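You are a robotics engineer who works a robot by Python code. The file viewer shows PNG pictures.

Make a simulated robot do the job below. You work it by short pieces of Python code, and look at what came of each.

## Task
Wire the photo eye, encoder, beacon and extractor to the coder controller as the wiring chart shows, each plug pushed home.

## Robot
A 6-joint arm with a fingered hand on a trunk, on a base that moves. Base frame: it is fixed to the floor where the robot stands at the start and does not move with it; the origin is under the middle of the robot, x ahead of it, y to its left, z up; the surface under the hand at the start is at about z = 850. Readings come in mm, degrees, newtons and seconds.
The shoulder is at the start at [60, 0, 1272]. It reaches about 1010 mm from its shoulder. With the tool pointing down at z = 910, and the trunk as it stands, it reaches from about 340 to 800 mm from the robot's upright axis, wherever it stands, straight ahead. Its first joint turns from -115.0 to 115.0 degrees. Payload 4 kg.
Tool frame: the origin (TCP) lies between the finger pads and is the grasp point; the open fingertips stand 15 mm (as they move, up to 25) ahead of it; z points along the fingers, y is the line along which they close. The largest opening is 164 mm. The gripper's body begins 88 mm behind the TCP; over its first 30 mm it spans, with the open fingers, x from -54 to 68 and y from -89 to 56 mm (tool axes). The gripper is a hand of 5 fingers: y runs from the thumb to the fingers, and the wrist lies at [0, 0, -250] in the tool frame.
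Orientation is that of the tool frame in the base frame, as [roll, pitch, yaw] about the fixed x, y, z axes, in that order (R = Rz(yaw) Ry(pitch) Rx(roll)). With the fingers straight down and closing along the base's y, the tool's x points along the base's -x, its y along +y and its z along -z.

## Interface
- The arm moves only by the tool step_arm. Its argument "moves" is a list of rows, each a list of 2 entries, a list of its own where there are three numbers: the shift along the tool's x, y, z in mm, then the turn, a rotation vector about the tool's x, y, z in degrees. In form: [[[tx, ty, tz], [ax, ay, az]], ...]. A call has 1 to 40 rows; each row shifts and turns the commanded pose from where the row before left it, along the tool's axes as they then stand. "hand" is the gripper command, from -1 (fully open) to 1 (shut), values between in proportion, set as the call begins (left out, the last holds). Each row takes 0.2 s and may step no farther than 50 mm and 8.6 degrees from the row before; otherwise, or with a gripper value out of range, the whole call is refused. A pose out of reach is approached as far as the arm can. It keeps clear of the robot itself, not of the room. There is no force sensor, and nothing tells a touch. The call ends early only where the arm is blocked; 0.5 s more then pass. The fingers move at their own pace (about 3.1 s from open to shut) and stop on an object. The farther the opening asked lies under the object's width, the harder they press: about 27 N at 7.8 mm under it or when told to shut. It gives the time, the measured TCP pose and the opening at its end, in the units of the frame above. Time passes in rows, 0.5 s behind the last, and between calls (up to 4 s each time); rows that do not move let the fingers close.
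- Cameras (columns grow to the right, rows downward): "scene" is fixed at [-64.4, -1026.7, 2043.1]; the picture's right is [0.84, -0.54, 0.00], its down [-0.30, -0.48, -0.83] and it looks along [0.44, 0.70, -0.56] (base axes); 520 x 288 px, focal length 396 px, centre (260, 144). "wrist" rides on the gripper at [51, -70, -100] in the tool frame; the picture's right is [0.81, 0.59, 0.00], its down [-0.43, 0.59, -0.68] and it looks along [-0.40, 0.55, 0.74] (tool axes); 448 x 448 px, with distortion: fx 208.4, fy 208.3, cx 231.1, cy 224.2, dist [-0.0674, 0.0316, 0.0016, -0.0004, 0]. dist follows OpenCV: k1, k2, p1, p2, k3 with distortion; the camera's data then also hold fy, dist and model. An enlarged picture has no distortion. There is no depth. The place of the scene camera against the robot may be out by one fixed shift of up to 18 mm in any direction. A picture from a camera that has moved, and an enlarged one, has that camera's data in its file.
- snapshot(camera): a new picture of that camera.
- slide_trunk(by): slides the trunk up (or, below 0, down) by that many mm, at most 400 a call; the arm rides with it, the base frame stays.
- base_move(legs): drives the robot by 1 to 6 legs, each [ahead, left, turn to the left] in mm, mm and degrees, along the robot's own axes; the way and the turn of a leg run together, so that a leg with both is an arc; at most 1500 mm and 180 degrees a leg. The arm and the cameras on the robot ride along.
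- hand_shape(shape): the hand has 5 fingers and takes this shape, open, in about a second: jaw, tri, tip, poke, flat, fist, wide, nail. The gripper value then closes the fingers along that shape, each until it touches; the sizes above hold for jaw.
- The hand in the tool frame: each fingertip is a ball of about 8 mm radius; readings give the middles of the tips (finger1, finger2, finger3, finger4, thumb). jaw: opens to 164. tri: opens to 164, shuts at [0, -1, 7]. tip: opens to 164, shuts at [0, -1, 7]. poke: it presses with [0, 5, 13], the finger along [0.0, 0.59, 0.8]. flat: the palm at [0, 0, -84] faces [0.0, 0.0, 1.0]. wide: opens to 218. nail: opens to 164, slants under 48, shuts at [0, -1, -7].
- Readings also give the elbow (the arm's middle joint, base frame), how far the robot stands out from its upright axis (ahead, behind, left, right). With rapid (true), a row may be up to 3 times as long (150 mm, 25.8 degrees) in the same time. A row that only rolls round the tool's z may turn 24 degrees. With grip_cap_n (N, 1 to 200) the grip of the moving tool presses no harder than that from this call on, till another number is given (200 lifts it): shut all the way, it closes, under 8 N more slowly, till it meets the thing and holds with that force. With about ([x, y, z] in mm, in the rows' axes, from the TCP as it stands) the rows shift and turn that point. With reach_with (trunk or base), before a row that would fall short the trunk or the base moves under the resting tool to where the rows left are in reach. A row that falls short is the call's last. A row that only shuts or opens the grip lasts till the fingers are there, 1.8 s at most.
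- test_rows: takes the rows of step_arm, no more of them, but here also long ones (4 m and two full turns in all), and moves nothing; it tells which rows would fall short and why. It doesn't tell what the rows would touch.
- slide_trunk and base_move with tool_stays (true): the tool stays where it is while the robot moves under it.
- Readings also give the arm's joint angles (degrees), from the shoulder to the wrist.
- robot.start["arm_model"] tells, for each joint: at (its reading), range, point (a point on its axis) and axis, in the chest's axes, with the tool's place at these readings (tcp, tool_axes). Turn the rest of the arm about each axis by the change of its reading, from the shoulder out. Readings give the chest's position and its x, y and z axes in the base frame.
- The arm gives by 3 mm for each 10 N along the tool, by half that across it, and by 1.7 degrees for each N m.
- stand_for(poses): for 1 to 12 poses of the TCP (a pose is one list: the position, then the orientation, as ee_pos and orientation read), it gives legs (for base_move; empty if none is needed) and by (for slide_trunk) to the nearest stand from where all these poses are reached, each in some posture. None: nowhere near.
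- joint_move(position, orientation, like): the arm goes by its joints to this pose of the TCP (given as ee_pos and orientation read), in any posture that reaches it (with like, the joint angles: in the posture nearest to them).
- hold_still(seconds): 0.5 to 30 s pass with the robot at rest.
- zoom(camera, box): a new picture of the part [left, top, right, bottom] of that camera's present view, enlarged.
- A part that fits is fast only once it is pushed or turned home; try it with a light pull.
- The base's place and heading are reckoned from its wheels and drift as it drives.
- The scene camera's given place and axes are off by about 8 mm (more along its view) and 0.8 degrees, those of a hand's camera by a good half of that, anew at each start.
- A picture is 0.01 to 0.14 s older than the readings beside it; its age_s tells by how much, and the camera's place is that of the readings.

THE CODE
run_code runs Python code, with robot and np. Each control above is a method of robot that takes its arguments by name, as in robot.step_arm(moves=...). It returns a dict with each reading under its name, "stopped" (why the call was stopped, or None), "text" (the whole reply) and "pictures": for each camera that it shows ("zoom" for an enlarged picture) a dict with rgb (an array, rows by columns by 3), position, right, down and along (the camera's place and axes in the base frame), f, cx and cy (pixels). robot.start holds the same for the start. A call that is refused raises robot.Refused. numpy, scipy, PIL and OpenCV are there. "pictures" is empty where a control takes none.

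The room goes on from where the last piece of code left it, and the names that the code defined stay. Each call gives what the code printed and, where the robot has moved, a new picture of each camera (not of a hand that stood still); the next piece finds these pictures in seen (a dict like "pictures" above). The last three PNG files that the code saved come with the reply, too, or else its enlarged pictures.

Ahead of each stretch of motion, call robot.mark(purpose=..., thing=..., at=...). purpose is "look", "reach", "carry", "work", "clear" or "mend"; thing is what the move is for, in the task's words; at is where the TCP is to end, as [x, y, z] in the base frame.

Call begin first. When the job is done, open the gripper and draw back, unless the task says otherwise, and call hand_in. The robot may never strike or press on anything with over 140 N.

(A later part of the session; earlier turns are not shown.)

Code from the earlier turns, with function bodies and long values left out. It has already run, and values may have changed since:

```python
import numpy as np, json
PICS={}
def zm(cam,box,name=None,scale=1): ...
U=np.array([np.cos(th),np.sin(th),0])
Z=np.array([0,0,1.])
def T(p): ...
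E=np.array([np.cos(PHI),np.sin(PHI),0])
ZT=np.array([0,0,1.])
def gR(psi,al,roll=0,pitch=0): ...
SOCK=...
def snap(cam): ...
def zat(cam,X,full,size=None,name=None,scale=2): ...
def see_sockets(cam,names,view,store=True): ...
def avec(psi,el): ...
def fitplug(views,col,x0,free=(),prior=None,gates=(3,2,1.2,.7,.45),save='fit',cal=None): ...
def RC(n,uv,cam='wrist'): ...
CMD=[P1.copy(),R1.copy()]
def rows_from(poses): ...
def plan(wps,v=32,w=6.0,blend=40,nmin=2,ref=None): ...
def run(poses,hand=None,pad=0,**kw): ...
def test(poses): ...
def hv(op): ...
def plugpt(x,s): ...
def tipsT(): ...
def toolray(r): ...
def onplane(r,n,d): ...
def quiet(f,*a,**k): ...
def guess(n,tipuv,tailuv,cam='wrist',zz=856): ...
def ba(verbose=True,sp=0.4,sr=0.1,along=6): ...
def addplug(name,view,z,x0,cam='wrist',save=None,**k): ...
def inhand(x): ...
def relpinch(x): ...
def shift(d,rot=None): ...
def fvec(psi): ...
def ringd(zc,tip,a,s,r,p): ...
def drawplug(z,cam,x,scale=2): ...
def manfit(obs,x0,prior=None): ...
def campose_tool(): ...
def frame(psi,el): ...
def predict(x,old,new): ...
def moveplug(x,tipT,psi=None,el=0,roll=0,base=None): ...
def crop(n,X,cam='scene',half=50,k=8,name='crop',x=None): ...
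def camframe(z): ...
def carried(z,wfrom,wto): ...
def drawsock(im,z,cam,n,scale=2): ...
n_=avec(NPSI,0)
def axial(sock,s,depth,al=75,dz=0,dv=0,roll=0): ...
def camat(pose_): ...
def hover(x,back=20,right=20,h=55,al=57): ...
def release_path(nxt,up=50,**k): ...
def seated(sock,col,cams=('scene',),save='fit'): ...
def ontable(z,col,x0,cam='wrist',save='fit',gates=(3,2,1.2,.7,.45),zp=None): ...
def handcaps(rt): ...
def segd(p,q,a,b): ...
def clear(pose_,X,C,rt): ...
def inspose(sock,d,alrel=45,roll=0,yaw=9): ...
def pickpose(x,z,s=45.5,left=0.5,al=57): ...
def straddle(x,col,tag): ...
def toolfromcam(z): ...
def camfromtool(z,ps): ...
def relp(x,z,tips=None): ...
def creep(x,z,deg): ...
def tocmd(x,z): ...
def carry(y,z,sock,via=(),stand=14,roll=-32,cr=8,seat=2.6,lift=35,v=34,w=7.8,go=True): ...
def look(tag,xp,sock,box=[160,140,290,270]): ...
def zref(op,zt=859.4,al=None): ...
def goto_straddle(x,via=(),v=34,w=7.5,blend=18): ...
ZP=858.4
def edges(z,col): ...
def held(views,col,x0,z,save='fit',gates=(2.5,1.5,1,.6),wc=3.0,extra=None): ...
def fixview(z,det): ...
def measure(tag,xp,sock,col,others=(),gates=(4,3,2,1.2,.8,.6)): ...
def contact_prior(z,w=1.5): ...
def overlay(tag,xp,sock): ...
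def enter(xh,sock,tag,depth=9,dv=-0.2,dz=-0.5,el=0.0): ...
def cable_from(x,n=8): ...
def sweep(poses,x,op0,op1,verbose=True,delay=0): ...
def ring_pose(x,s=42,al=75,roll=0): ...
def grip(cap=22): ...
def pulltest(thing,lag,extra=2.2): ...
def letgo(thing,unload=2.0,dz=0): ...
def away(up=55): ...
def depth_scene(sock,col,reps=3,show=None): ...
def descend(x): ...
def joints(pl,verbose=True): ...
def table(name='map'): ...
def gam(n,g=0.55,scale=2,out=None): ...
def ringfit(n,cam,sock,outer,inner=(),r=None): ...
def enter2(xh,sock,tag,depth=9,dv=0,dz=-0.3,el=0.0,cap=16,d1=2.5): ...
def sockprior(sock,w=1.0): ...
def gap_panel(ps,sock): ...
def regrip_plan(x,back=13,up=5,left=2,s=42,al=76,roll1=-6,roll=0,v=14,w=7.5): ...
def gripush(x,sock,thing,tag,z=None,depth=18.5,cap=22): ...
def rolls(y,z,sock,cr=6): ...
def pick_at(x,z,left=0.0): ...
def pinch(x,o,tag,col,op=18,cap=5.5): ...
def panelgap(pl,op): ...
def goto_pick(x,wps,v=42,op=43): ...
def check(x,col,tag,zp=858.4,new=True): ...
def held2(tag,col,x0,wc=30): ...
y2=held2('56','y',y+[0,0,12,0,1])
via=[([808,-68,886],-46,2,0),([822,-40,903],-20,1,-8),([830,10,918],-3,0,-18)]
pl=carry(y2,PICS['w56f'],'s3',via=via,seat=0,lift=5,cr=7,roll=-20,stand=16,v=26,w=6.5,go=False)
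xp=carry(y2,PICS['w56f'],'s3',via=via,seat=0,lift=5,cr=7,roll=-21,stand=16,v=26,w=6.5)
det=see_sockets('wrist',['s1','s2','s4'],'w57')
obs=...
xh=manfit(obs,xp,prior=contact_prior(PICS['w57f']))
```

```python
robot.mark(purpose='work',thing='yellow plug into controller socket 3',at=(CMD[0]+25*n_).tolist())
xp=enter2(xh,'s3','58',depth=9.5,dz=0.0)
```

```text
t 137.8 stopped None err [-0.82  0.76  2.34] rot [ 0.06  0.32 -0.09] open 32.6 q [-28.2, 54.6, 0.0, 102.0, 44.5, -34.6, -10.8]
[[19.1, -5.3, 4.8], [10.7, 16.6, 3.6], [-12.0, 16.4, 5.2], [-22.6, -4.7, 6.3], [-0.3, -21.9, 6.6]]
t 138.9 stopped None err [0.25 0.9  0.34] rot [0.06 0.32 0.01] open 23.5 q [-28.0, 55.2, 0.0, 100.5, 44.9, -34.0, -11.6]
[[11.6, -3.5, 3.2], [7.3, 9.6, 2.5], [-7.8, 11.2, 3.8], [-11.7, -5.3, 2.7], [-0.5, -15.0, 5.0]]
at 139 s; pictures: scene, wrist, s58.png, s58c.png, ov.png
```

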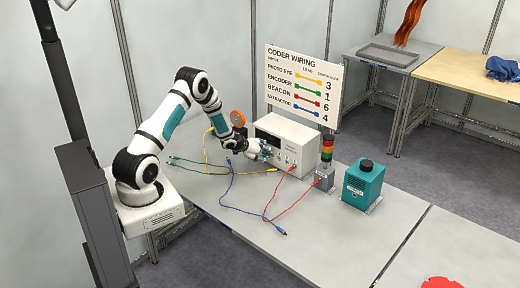

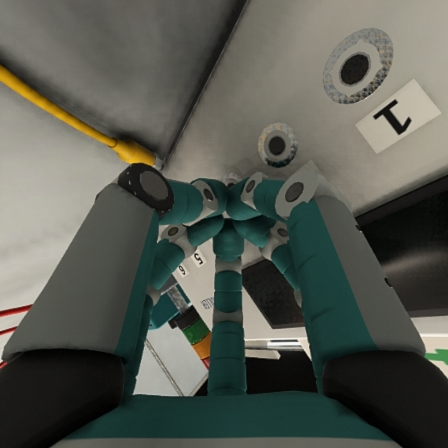

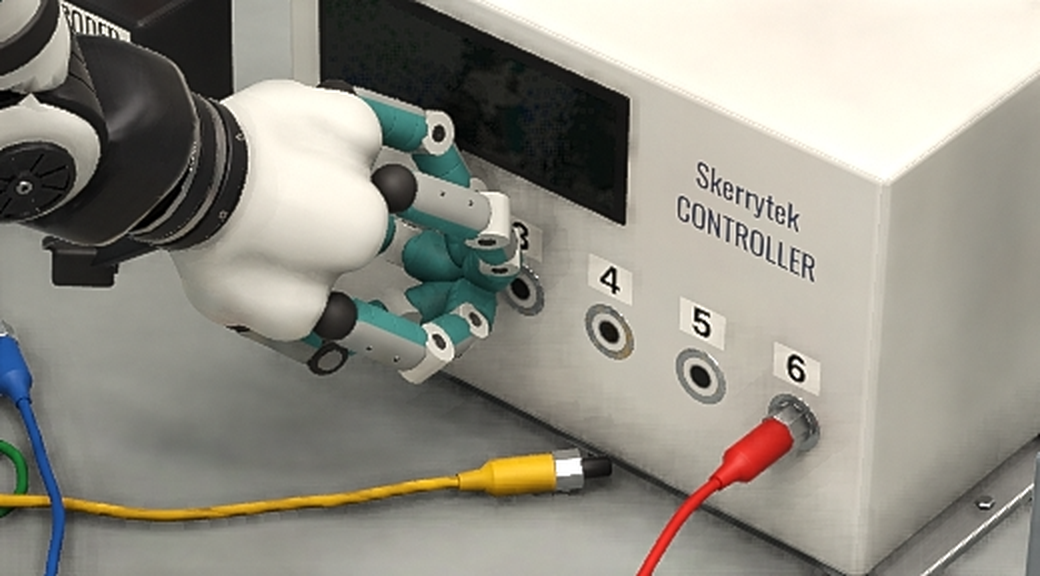

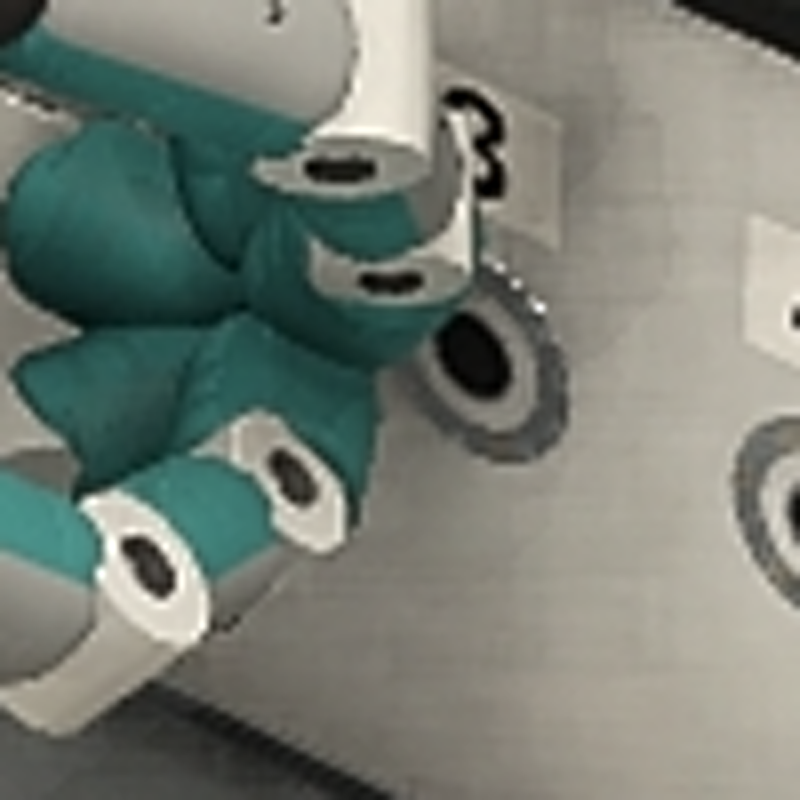

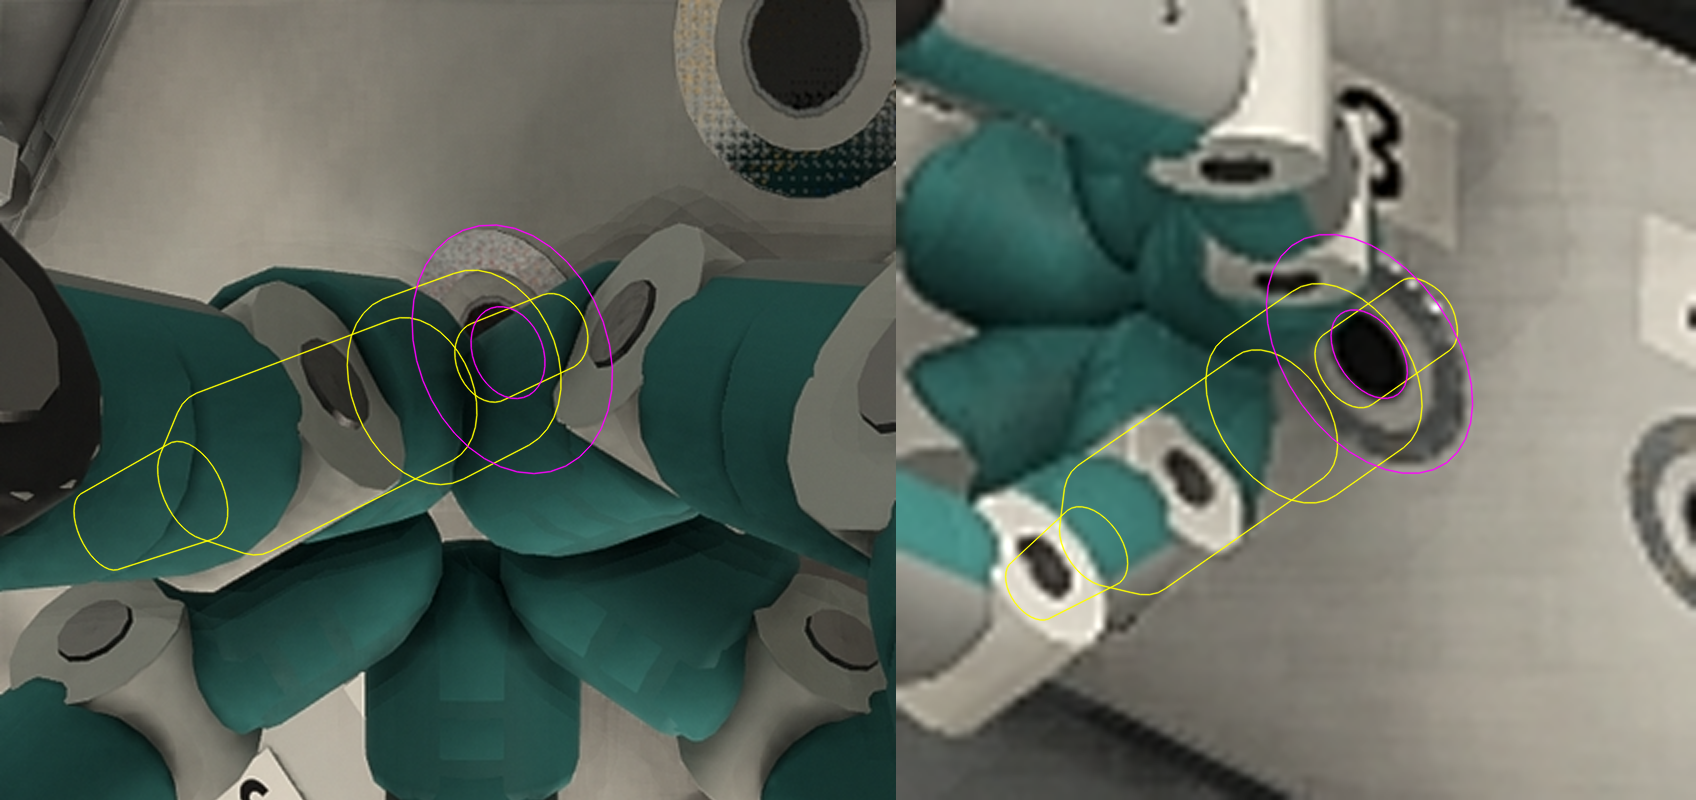

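```python
x0=guess('s58',(610,466),(458,482),cam='scene',zz=ZP);print(x0)
xy2=ontable(PICS['s58'],'y',x0,cam='scene',gates=(4,3,2,1.2,.8))
W=snap('wrist');zw=zat('wrist',plugpt(xy2,45),W,size=150,name='w58b')
table()
def pgap(ps,op,cam=True):
    P,R=ps;c=handcaps([op/2+8]*5)+([(np.array([51,-70,-100.]),np.array([51,-70,-125.]),25)] if cam else [])
    return min(856-max((P+R@a)@U,(P+R@b)@U)-r_ for a,b,r_ in c)
for al in (47,55):
  for s in (46,56,66,76):
    print(al,s,[round(pgap(pickpose(xy2+[0,0,0,dp,0],860,s=s,left=0,al=al),op)) for op in (43,32,22) for dp in (0,)])
```

```text
[851.52 -33.97 858.4  -39.24   0.3 ]
plug [852.06 -33.62 858.41 -39.16   0.24] {} n [(134, 37)] med 0.28
47 46 [-8, -5, -2]
47 56 [0, 3, 6]
47 66 [8, 11, 14]
47 76 [16, 19, 21]
55 46 [-3, 0, 2]
55 56 [4, 7, 10]
55 66 [12, 15, 18]
55 76 [20, 23, 25]
at 139 s; pictures: fit.png, w58b.png, map.png
```

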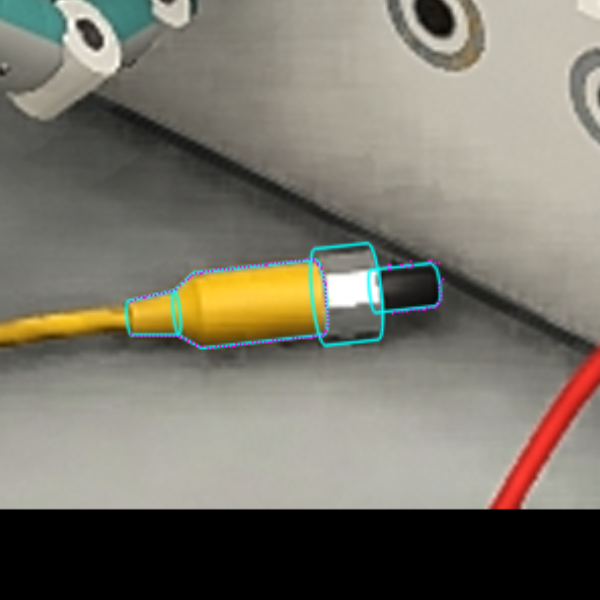

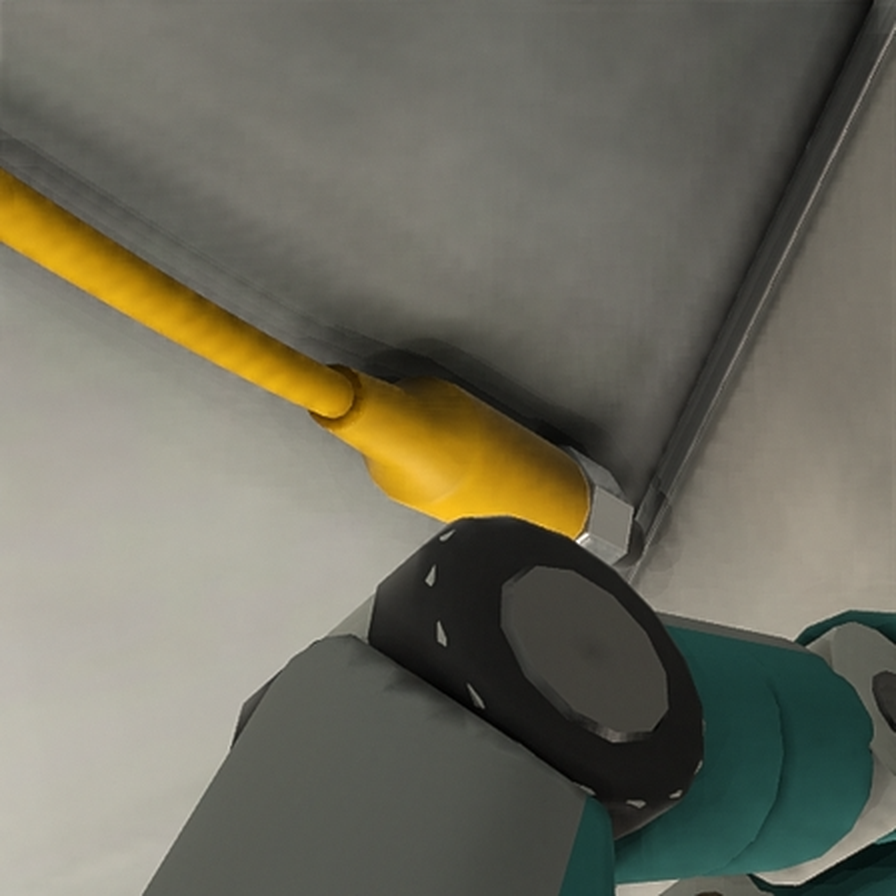

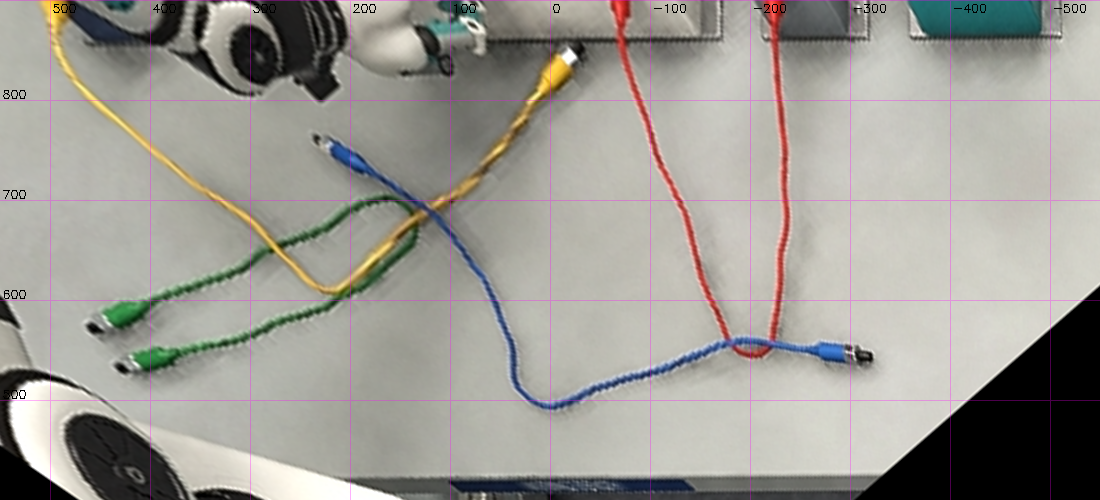

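```python
ALP=47
def zt_(r,zt,al=None): return zt+(0.809*r-24.27)*np.sin(np.radians(al or ALP))   # height of PREF that puts tips of radius r at zt
def pk(x,s,r,zt,left=0):
    R=gR(x[3],ALP);p=plugpt(x,s)+left*np.cross(Z,avec(x[3],0));mid=0.809*r*E+6*ZT
    return np.array([p[0],p[1],zt])-R@mid,R
pl=plan([shift(-20*n_),pk(xy2,60,25,895),pk(xy2,59,25,872)],v=22,w=7.5,blend=10)[:-1]+[pk(xy2,59,25,872),pk(xy2,59,25,865),pk(xy2,59,25,861)]
print(len(pl),[round(pgap(p,34)) for p in pl]);joints(pl);test(pl)
```

```text
12 [4, 15, 16, 15, 14, 14, 10, 7, 7, 6, 6, 6]
[[-28 -28 -29 -29 -30 -30 -30 -30 -30 -30 -30 -30]
 [ 55  55  55  56  57  58  59  60  62  63  64  64]
 [102 103 102 100  98  96  94  92  90  90  89  89]
 [ 44  44  50  57  64  71  78  83  83  83  82  82]
 [-35 -36 -36 -36 -36 -36 -36 -36 -36 -36 -36 -36]
 [-10  -9  -7  -7  -6  -6  -5  -5  -4  -3  -3  -2]
 [  0   0   0   0   0   0   0   0   0   0   0   0]]
every row is in reach
fingertips at the last pose, as now bent (base frame): [[791.0, 236.0, 881.0], [792.0, 222.0, 888.0], [781.0, 213.0, 882.0], [773.0, 222.0, 870.0], [780.0, 237.0, 869.0]]
at 139 s; pictures: scene, wrist
```

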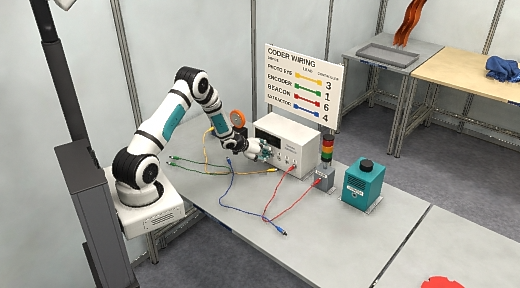

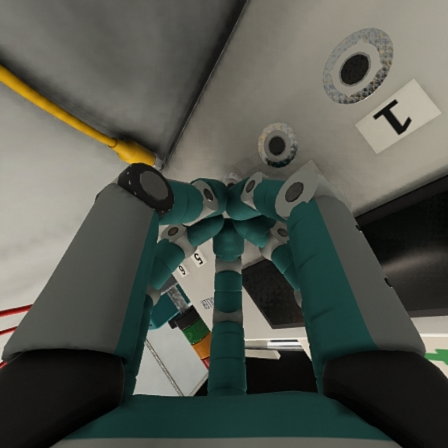

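```python
pl=plan([shift(-21*n_),pk(xy2,61,26,895),pk(xy2,59.5,26,872)],v=22,w=7.5,blend=10)[:-1]+[pk(xy2,59.5,26,872),pk(xy2,59.5,26,865),pk(xy2,59.5,26,861)]
robot.mark(purpose='mend',thing='yellow lead, second plug: slide it back from the panel',at=pl[-1][0].tolist())
r=run(pl,hand=hv(36),grip_cap_n=200);print(r['fingertips'])
y,o=check(xy2,'y','59');S=snap('scene');zat('scene',plugpt(xy2,50),S,name='s59');q=crop('s59',plugpt(xy2,60),name='s59c')
```

```text
t 141.8 stopped None err [ 0.18 -0.47  1.02] rot [-0.21 -0.11  0.05] open 35.6 q [-29.7, 63.5, 0.0, 89.3, 81.4, -35.9, -1.9]
[[25.2, -7.6, 7.3], [15.6, 20.4, 5.7], [-15.2, 21.5, 5.8], [-24.4, -7.8, 6.8], [0.0, -26.1, 5.9]]
plug [850.98 -31.95 858.4  -38.82   0.2 ] {} n [(416, 0)] med 0.49
f1(36.2,24.5,23.6) f2(25.8,0.2,37.1) f3(37.7,-25.3,24.4) f4(56.8,-15.4,2.5) th(57.6,15.1,2.8)
off: left 0.2, s 57.2
at 142 s; pictures: scene, wrist, fit.png, s59.png, s59c.png
```

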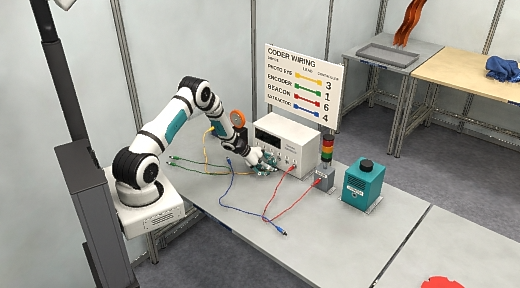

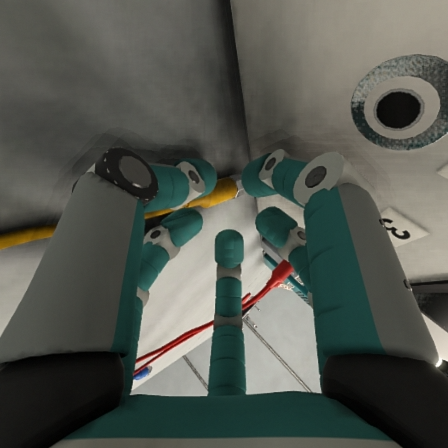

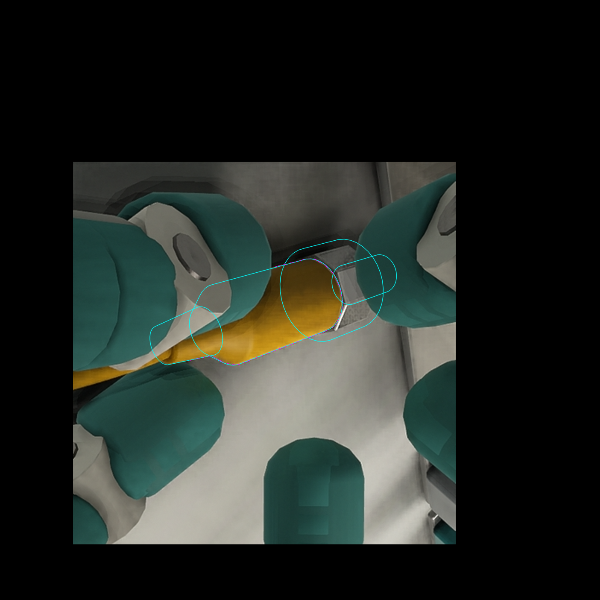

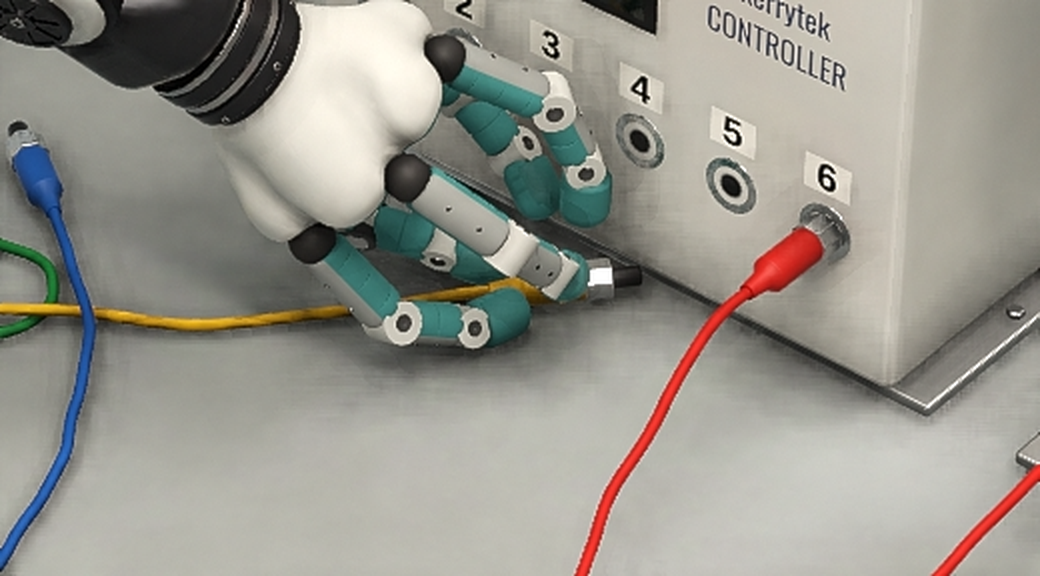

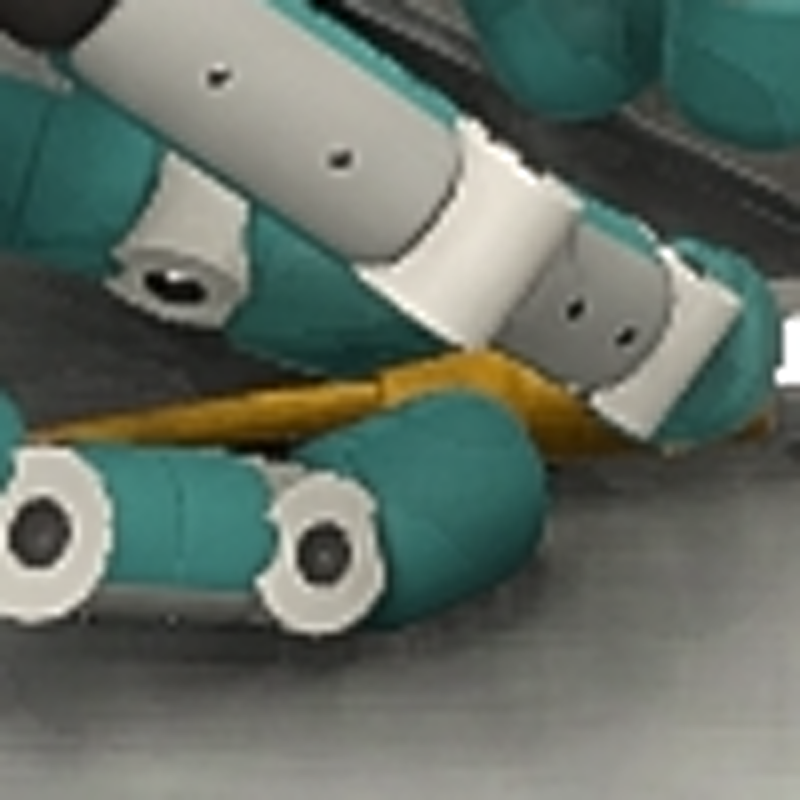

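```python
a=avec(y[3],0)
r=run([shift(-3*a-2*Z),shift(-5*a-4*Z),shift(-5*a-5.5*Z),shift(-5*a-5.5*Z),shift(-5*a-5.5*Z)],hand=hv(12),grip_cap_n=5);print(r['fingertips'])
tp=np.array(r['fingertips']);print('tip distance',np.linalg.norm(tp[3]-tp[4]))
if np.linalg.norm(tp[3]-tp[4])<26:
    r=run([shift(-5*a+1*Z),shift(-14*a+1.5*Z),shift(-23*a+1.5*Z),shift(-28*a+1*Z)]);print(r['fingertips'])
y,o=check(xy2+np.r_[T(-28*a),0,0],'y','60');S=snap('scene');zat('scene',plugpt(y,50),S,name='s60')
```

```text
t 143.1 stopped None err [0.09 0.59 0.42] rot [-0.01 -0.06  0.04] open 13.7 q [-30.2, 64.0, 0.0, 89.5, 81.0, -36.2, -0.9]
[[10.3, -4.5, 5.1], [7.1, 9.6, 4.1], [-6.7, 8.6, 5.2], [-13.4, -1.7, 5.7], [-0.1, -13.4, 5.3]]
tip distance 17.718352067841977
t 144.4 stopped None err [-0.12 -0.39  1.42] rot [-0.08 -0.12 -0.  ] open 13.8 q [-32.6, 62.4, 0.0, 93.2, 80.4, -37.6, 2.5]
[[10.8, -3.3, 4.6], [6.3, 9.8, 5.2], [-7.0, 10.0, 4.5], [-11.5, -3.0, 5.5], [0.3, -12.7, 4.5]]
plug [833.65 -14.96 858.4  -37.14   0.2 ] {} n [(98, 8)] med 0.36
f1(50.3,9.4,17.3) f2(44.8,-2.1,22.7) f3(50.9,-12.8,17.6) f4(59.0,-8.5,7.3) th(59.9,6.8,7.3)
off: left 0.9, s 59.4
at 144 s; pictures: scene, wrist, w60.png, fit.png, s60.png
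```

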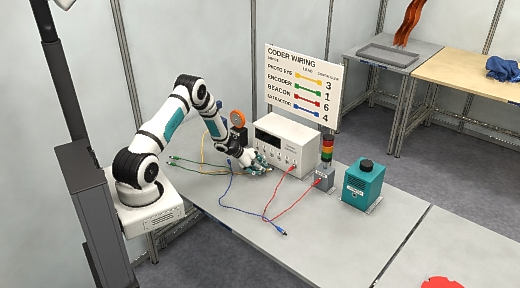

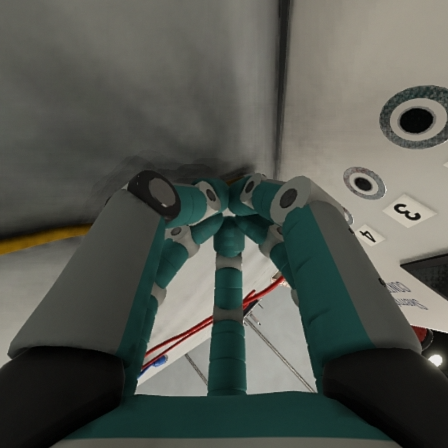

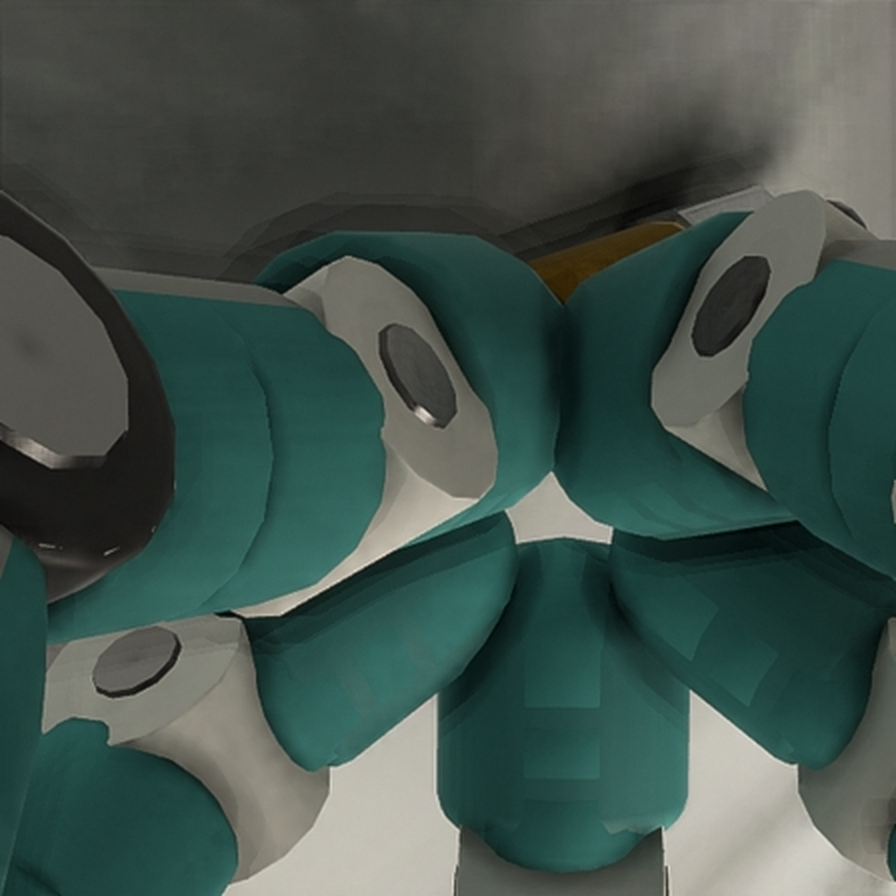

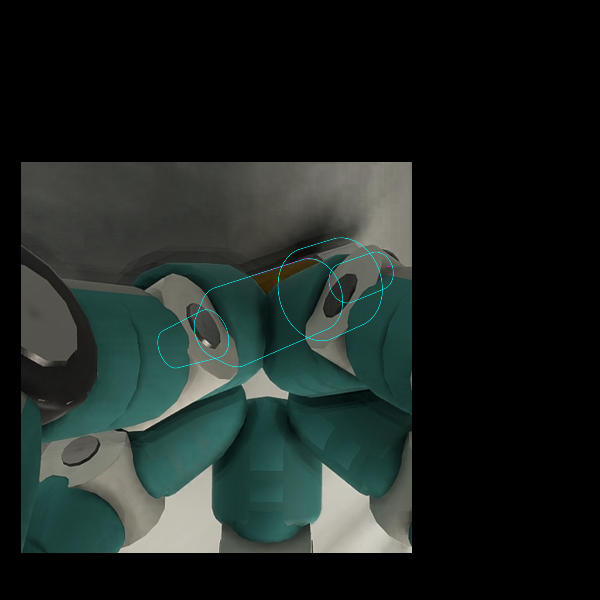

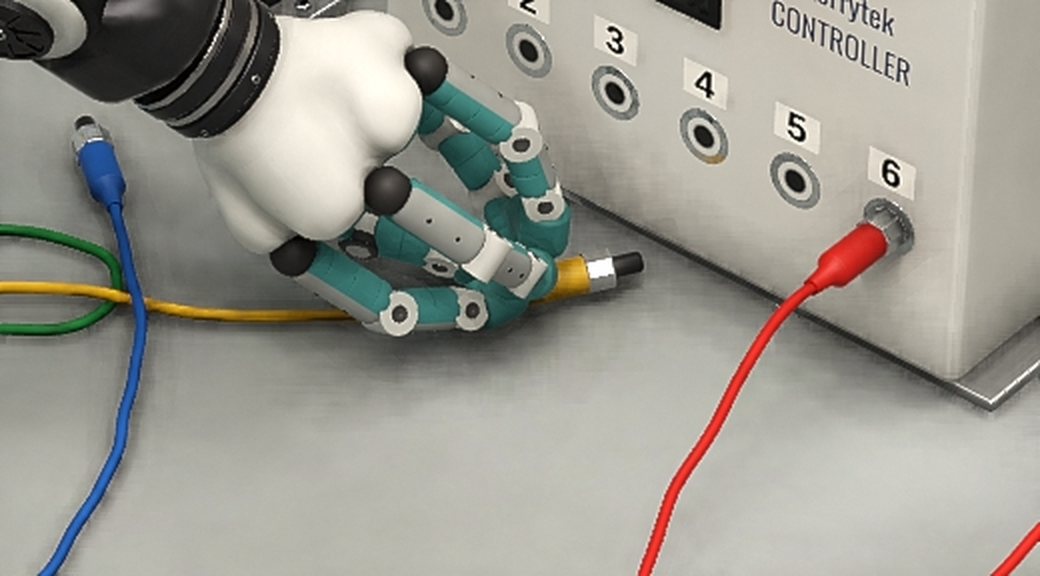

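```python
xs=ontable(PICS['s60'],'y',y,cam='scene',gates=(3,2,1.2,.8),save=None)
xy2=np.r_[(xs[:2]+y[:2])/2,ZP,(xs[3]+y[3])/2,0.2];SP=46.0
tg=pk(xy2,SP,23.5,865);a=avec(xy2[3],0);d=tg[0]-CMD[0];print(T(d),pgap(tg,43))
pl=[shift(5*Z),shift(6*Z+2*a),shift(6*Z+6*a)]
pl+=[((pl[-1][0]+tg[0])/2,tg[1]),tg]
robot.mark(purpose='mend',thing='yellow lead, second plug: pick it up again',at=tg[0].tolist())
r=run(pl,hand=hv(43),grip_cap_n=200);print(r['fingertips'])
y,o=check(xy2,'y','61');S=snap('scene');zat('scene',plugpt(y,50),S,name='s61');q=crop('s61',plugpt(y,45),name='s61c')
```

```text
plug [836.16 -13.7  858.4  -37.03   0.17] {} n [(60, 29)] med 0.62
[ 17.12 -10.11   7.02] 13.65132542625031
t 145.7 stopped None err [ 0.28  0.52 -0.2 ] rot [-0.21  0.16 -0.23] open 41.9 q [-30.8, 62.4, 0.0, 91.4, 79.7, -35.8, -0.5]
[[27.7, -9.1, 6.9], [16.7, 24.7, 6.2], [-16.3, 22.8, 7.1], [-28.1, -9.1, 7.3], [0.6, -28.5, 6.9]]
plug [832.34 -19.75 858.4  -41.83   0.09] {} n [(301, 68)] med 0.36
f1(30.2,31.2,26.5) f2(14.1,3.7,42.2) f3(25.5,-22.9,26.3) f4(48.5,-15.6,2.2) th(50.8,19.0,3.4)
off: left -1.7, s 49.6
at 146 s; pictures: scene, wrist, fit.png, s61.png, s61c.png
```

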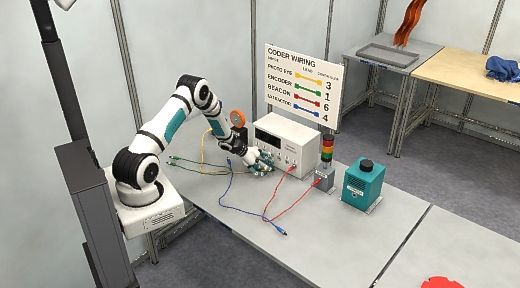

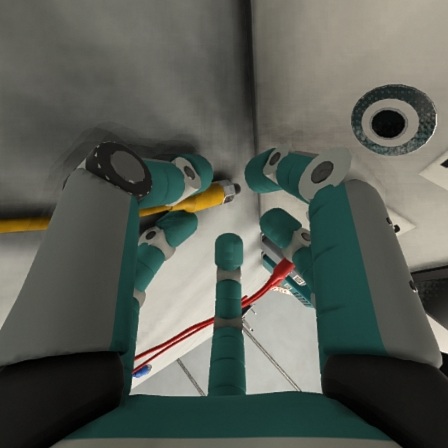

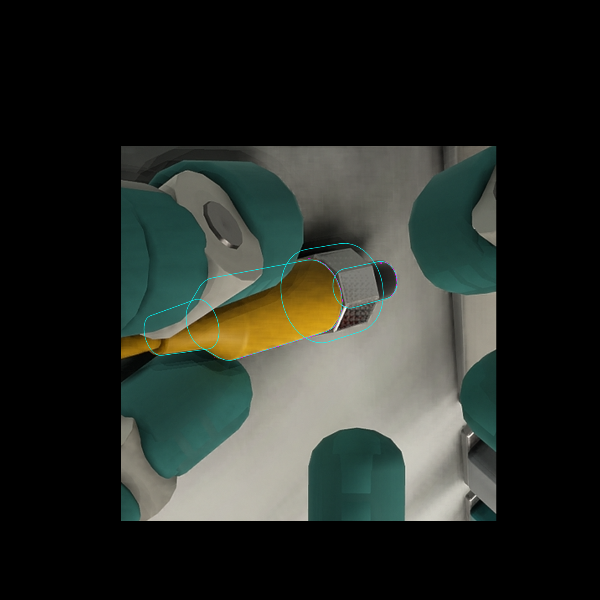

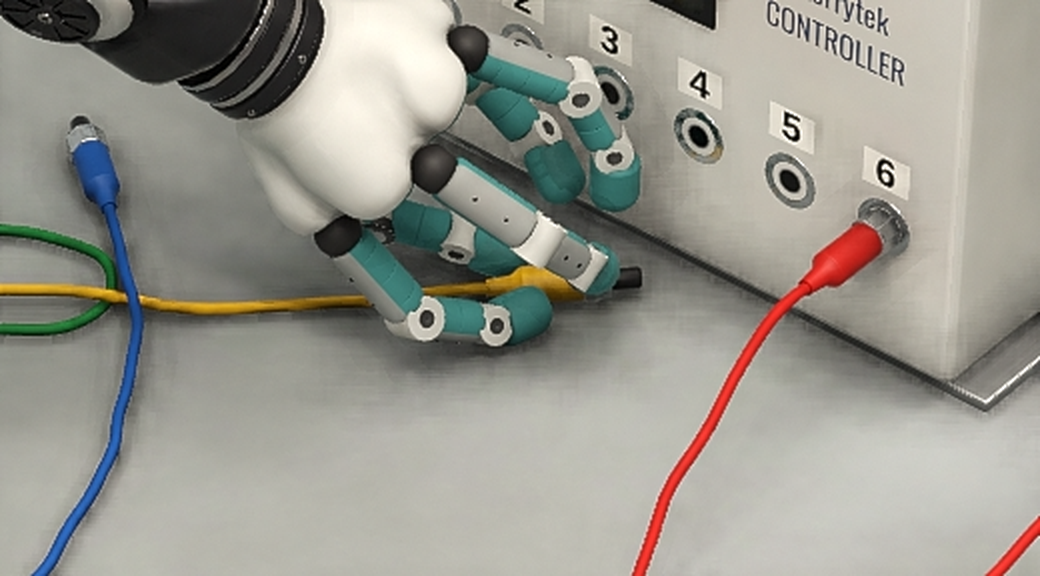

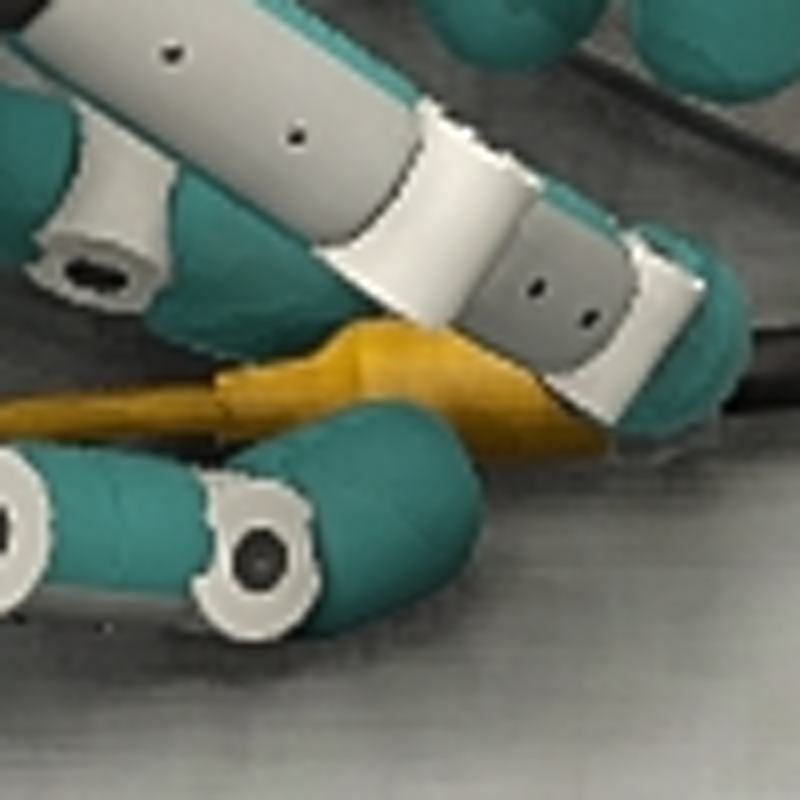

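```python
def pinch2(y,tag,col,s=45.5,cap=6,op=18,lift=11,za=858.3,zb=857.0):
    r=run([pk(y,s,23.5,862),pk(y,s,23.5,za)]);print(r['fingertips'])
    pb=pk(y,s,23.5,zb)
    r=run([pb,pb,pb],hand=hv(op),grip_cap_n=cap);print(r['fingertips'])
    r=run([shift(4*Z),shift((lift+2)*Z)]);print(r['fingertips'])
    tp=np.array(r['fingertips']);print('tip distance',np.linalg.norm(tp[3]-tp[4]).round(1))
    return shot(tag,y+[0,0,lift,0,0])
def shot(tag,x):
    z=zm('wrist',[160,150,270,260],'w'+tag,2);S=snap('scene');zat('scene',plugpt(x,20),S,name='s'+tag);crop('s'+tag,plugpt(x,25),name='s'+tag+'c');PICS['w'+tag+'f']=fixview(z,{});return z
z=pinch2(y,'62','y');y2=held2('62','y',y+[0,0,12,0,1]);overlay('62',y2,'s3')
```

```text
t 146.5 stopped None err [1.07 1.52 2.6 ] rot [-0.27  0.12 -0.03] open 43.3 q [-31.4, 64.0, 0.0, 88.4, 86.4, -37.8, -3.3]
[[27.7, -9.1, 6.9], [16.7, 24.7, 6.2], [-16.8, 23.5, 6.4], [-25.8, -8.2, 5.8], [-0.1, -27.0, 4.5]]
t 147.6 stopped None err [ 1.52  0.24 -0.6 ] rot [-0.14  0.09  0.01] open 27.2 q [-31.3, 64.4, 0.0, 88.3, 85.9, -37.8, -2.8]
[[12.3, -3.8, 1.8], [8.4, 10.8, 3.4], [-6.7, 10.4, 1.8], [-19.1, -1.1, 4.9], [0.8, -20.1, 4.7]]
t 148.5 stopped None err [0.41 0.36 0.6 ] rot [-0.2   0.17  0.21] open 27.2 q [-31.1, 62.5, 0.0, 89.7, 86.6, -37.7, -3.8]
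[[15.0, -4.9, 4.0], [9.0, 13.0, 3.9], [-10.3, 12.9, 3.8], [-19.8, -2.0, 4.5], [-0.7, -20.9, 6.2]]
tip distance 26.9
view fix [0.07 0.35 0.57] [0. 0. 0.] res 0
plug [834.84 -18.63 876.98 -35.93   7.99] {} n [(159, 55), (3, 44)] med 1.36
f1(28.2,14.8,14.9) f2(21.3,-1.2,22.2) f3(31.8,-15.9,15.4) f4(44.9,-13.8,3.8) th(44.4,12.8,-0.7)
at 149 s; pictures: scene, wrist, s62.png, s62c.png, ov.png
```

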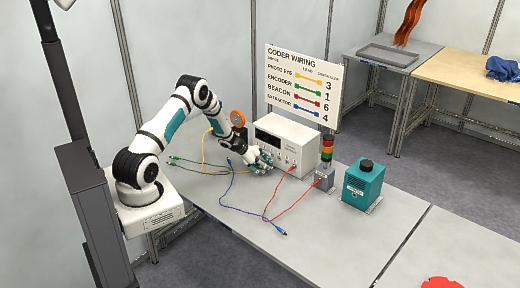

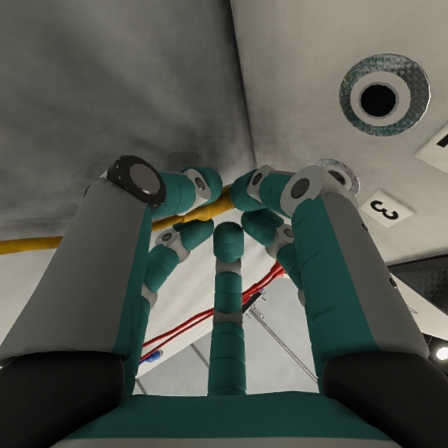

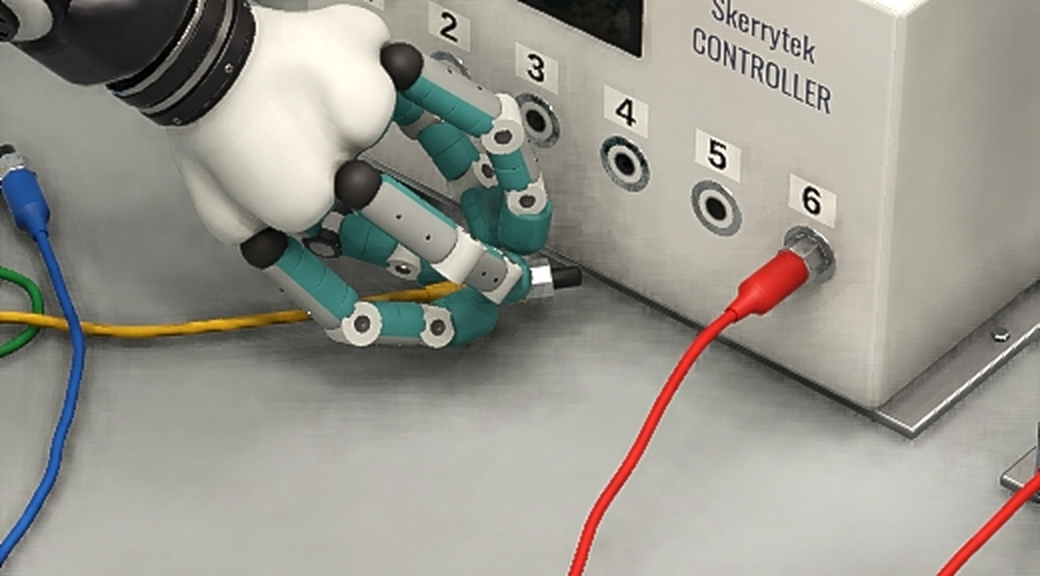

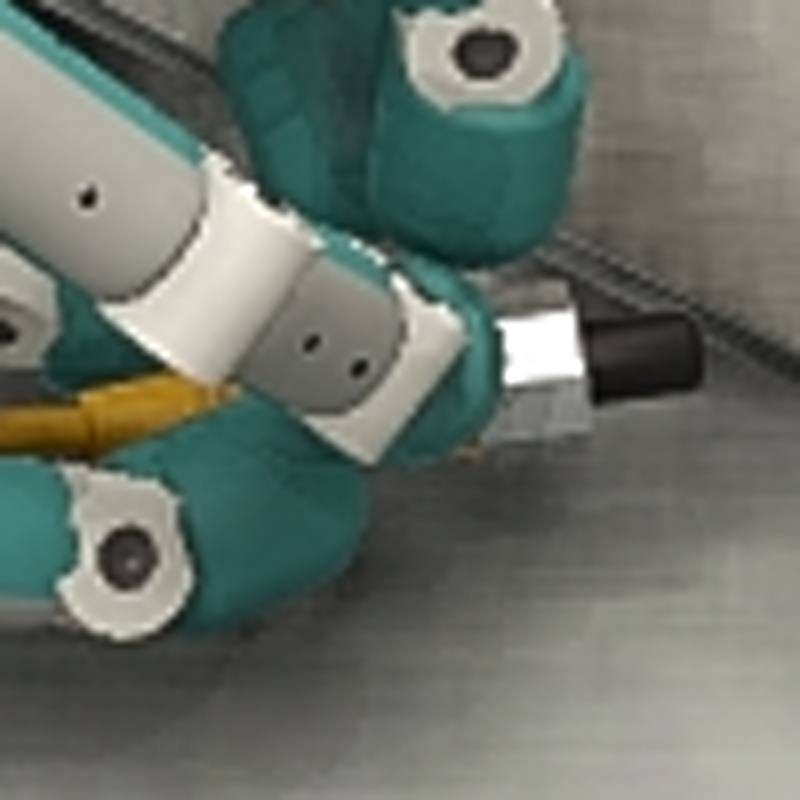

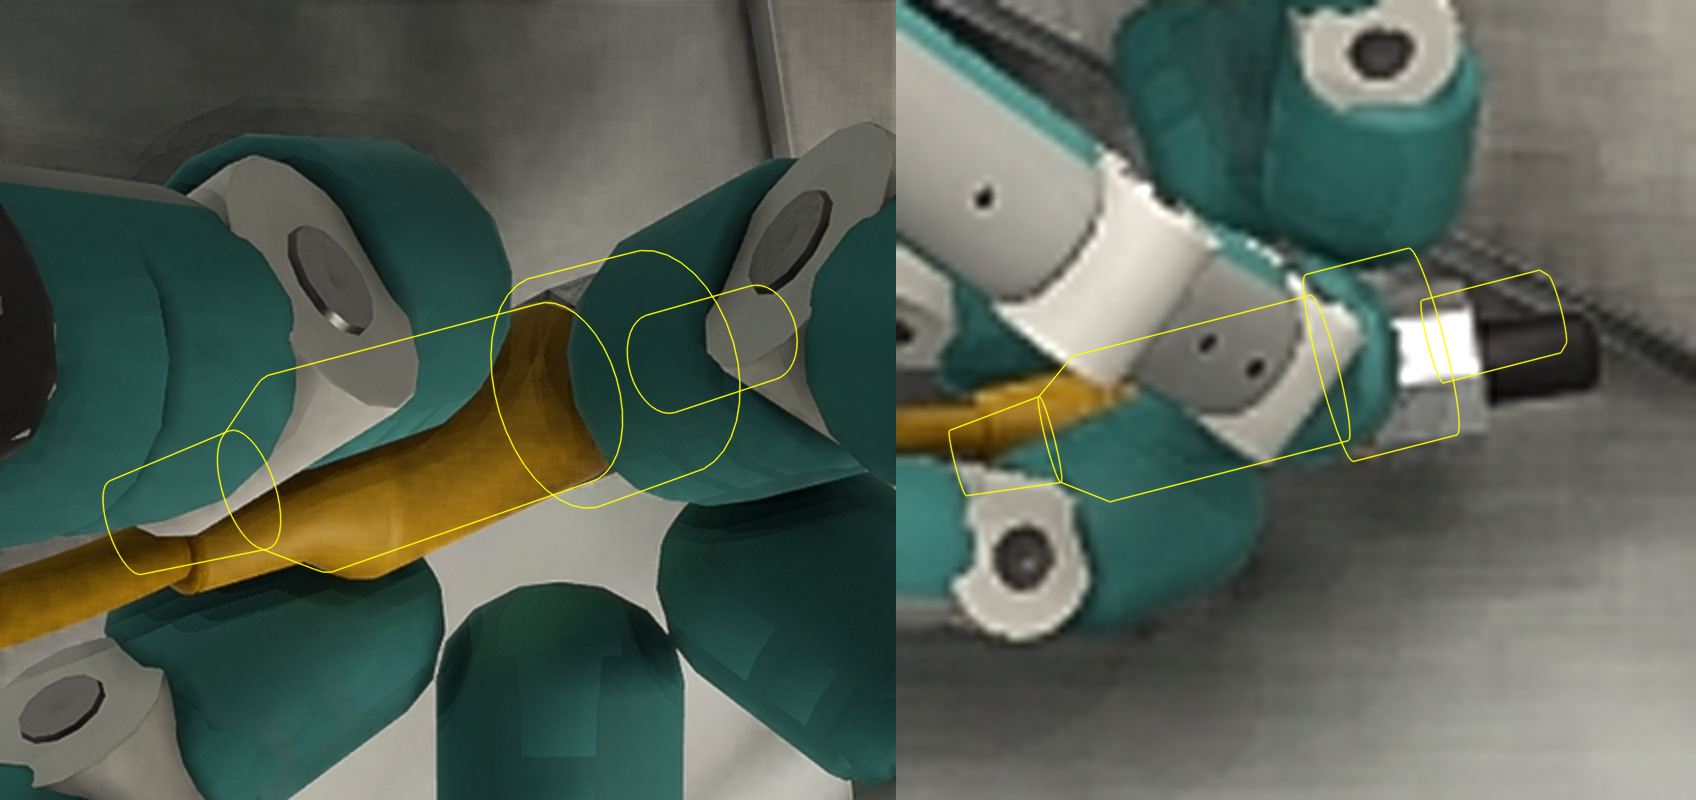

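```python
obs=[('w62f','wrist',dict(body=[(600,474),(550,499),(500,522),(450,546),(400,570),(365,579),(515,312),(545,303)],front=[(562,306),(572,316)],tail=[(195,594),(250,582),(300,569),(185,538)],rear=[(190,545),(195,570),(190,590)])),
     ('s62c','scene',dict(pin=[(595,320),(640,316),(690,313),(702,335),(705,365),(700,392),(650,398),(600,403)],tail=[(90,395),(130,386),(165,374),(90,447)],rear=[(85,420)],front=[(484,450)],body=[(465,461)]))]
y2=manfit(obs,y+[0,0,12,0,2]);relp(y2,PICS['w62f']);overlay('62',y2,'s3')
```

```text
plug [835.67 -21.93 873.32 -36.7    2.3 ] rms 4.08 sd [0.31 0.25 0.23 0.62 0.47]
f1(32.2,16.5,15.8) f2(25.9,0.6,23.7) f3(35.4,-14.2,16.0) f4(47.4,-12.2,3.1) th(46.7,14.3,-1.3)
at 149 s; pictures: ov.png
```

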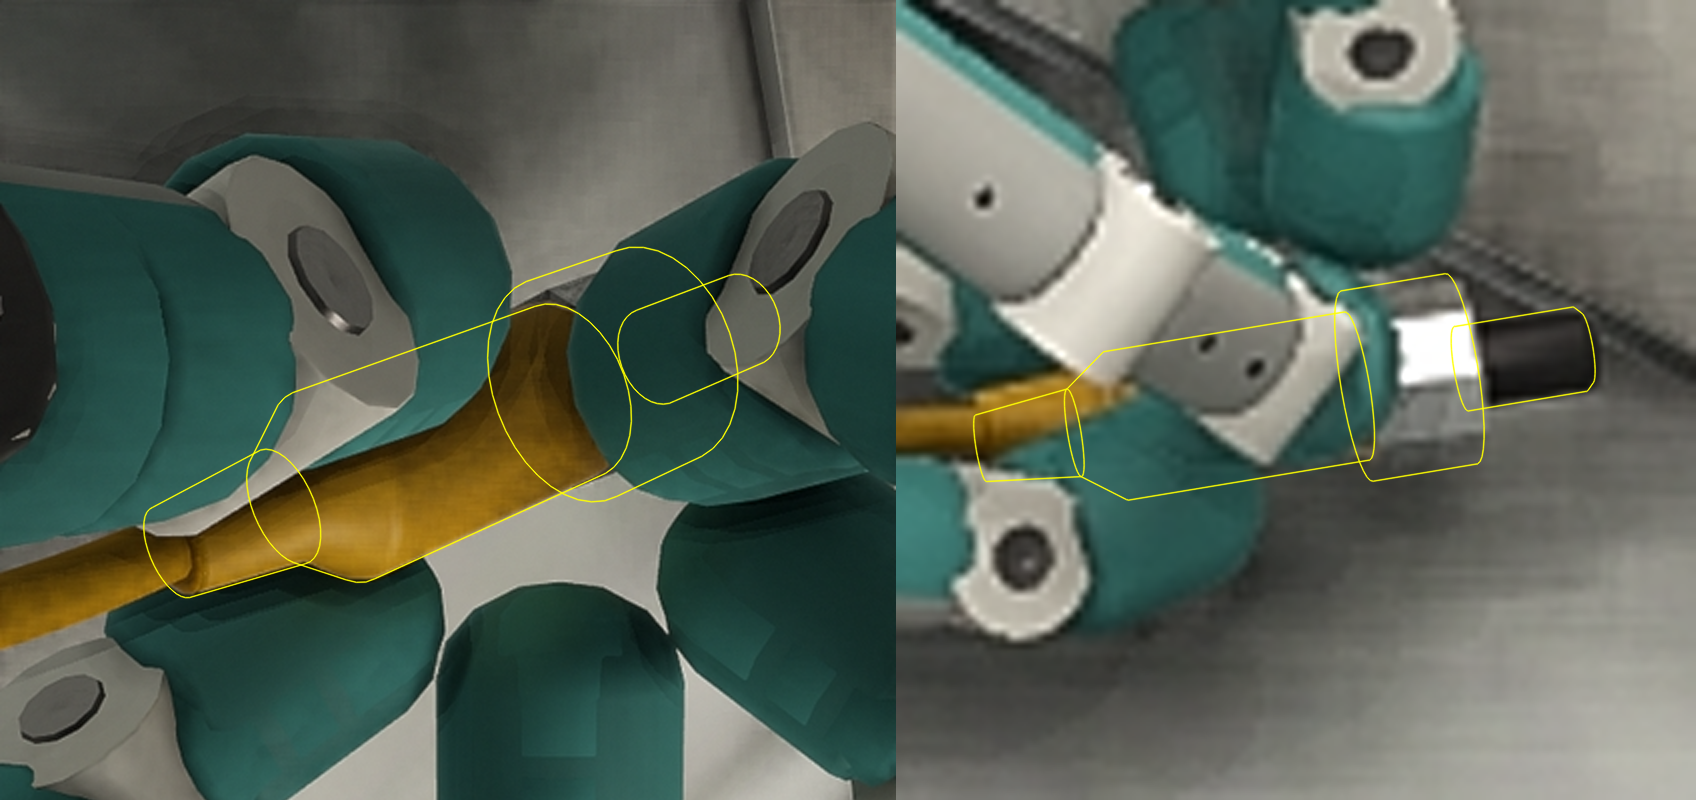

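```python
obs=[('w62f','wrist',dict(body=[(600,474),(550,499),(500,522),(450,546),(400,570),(365,579),(515,312),(545,303)],front=[(562,306),(572,316)],tail=[(195,594),(250,582),(300,569)],rear=[(190,545),(195,570),(190,590)])),
     ('s62c','scene',dict(pin=[(595,320),(640,316),(690,313),(702,335),(705,365),(700,392),(650,398),(600,403)],tail=[(90,395),(130,386),(165,374)],rear=[(85,420)],front=[(484,450)],body=[(465,461)]))]
y2=manfit(obs,y+[0,0,12,0,0]);relp(y2,PICS['w62f']);overlay('62',y2,'s3')
```

```text
plug [835.28 -21.69 873.23 -37.15   1.97] rms 1.46 sd [0.37 0.27 0.23 0.64 0.49]
f1(32.0,16.3,15.7) f2(25.6,0.5,23.7) f3(34.9,-14.5,15.8) f4(46.8,-12.6,2.9) th(46.4,14.0,-1.5)
at 149 s; pictures: ov.png
```

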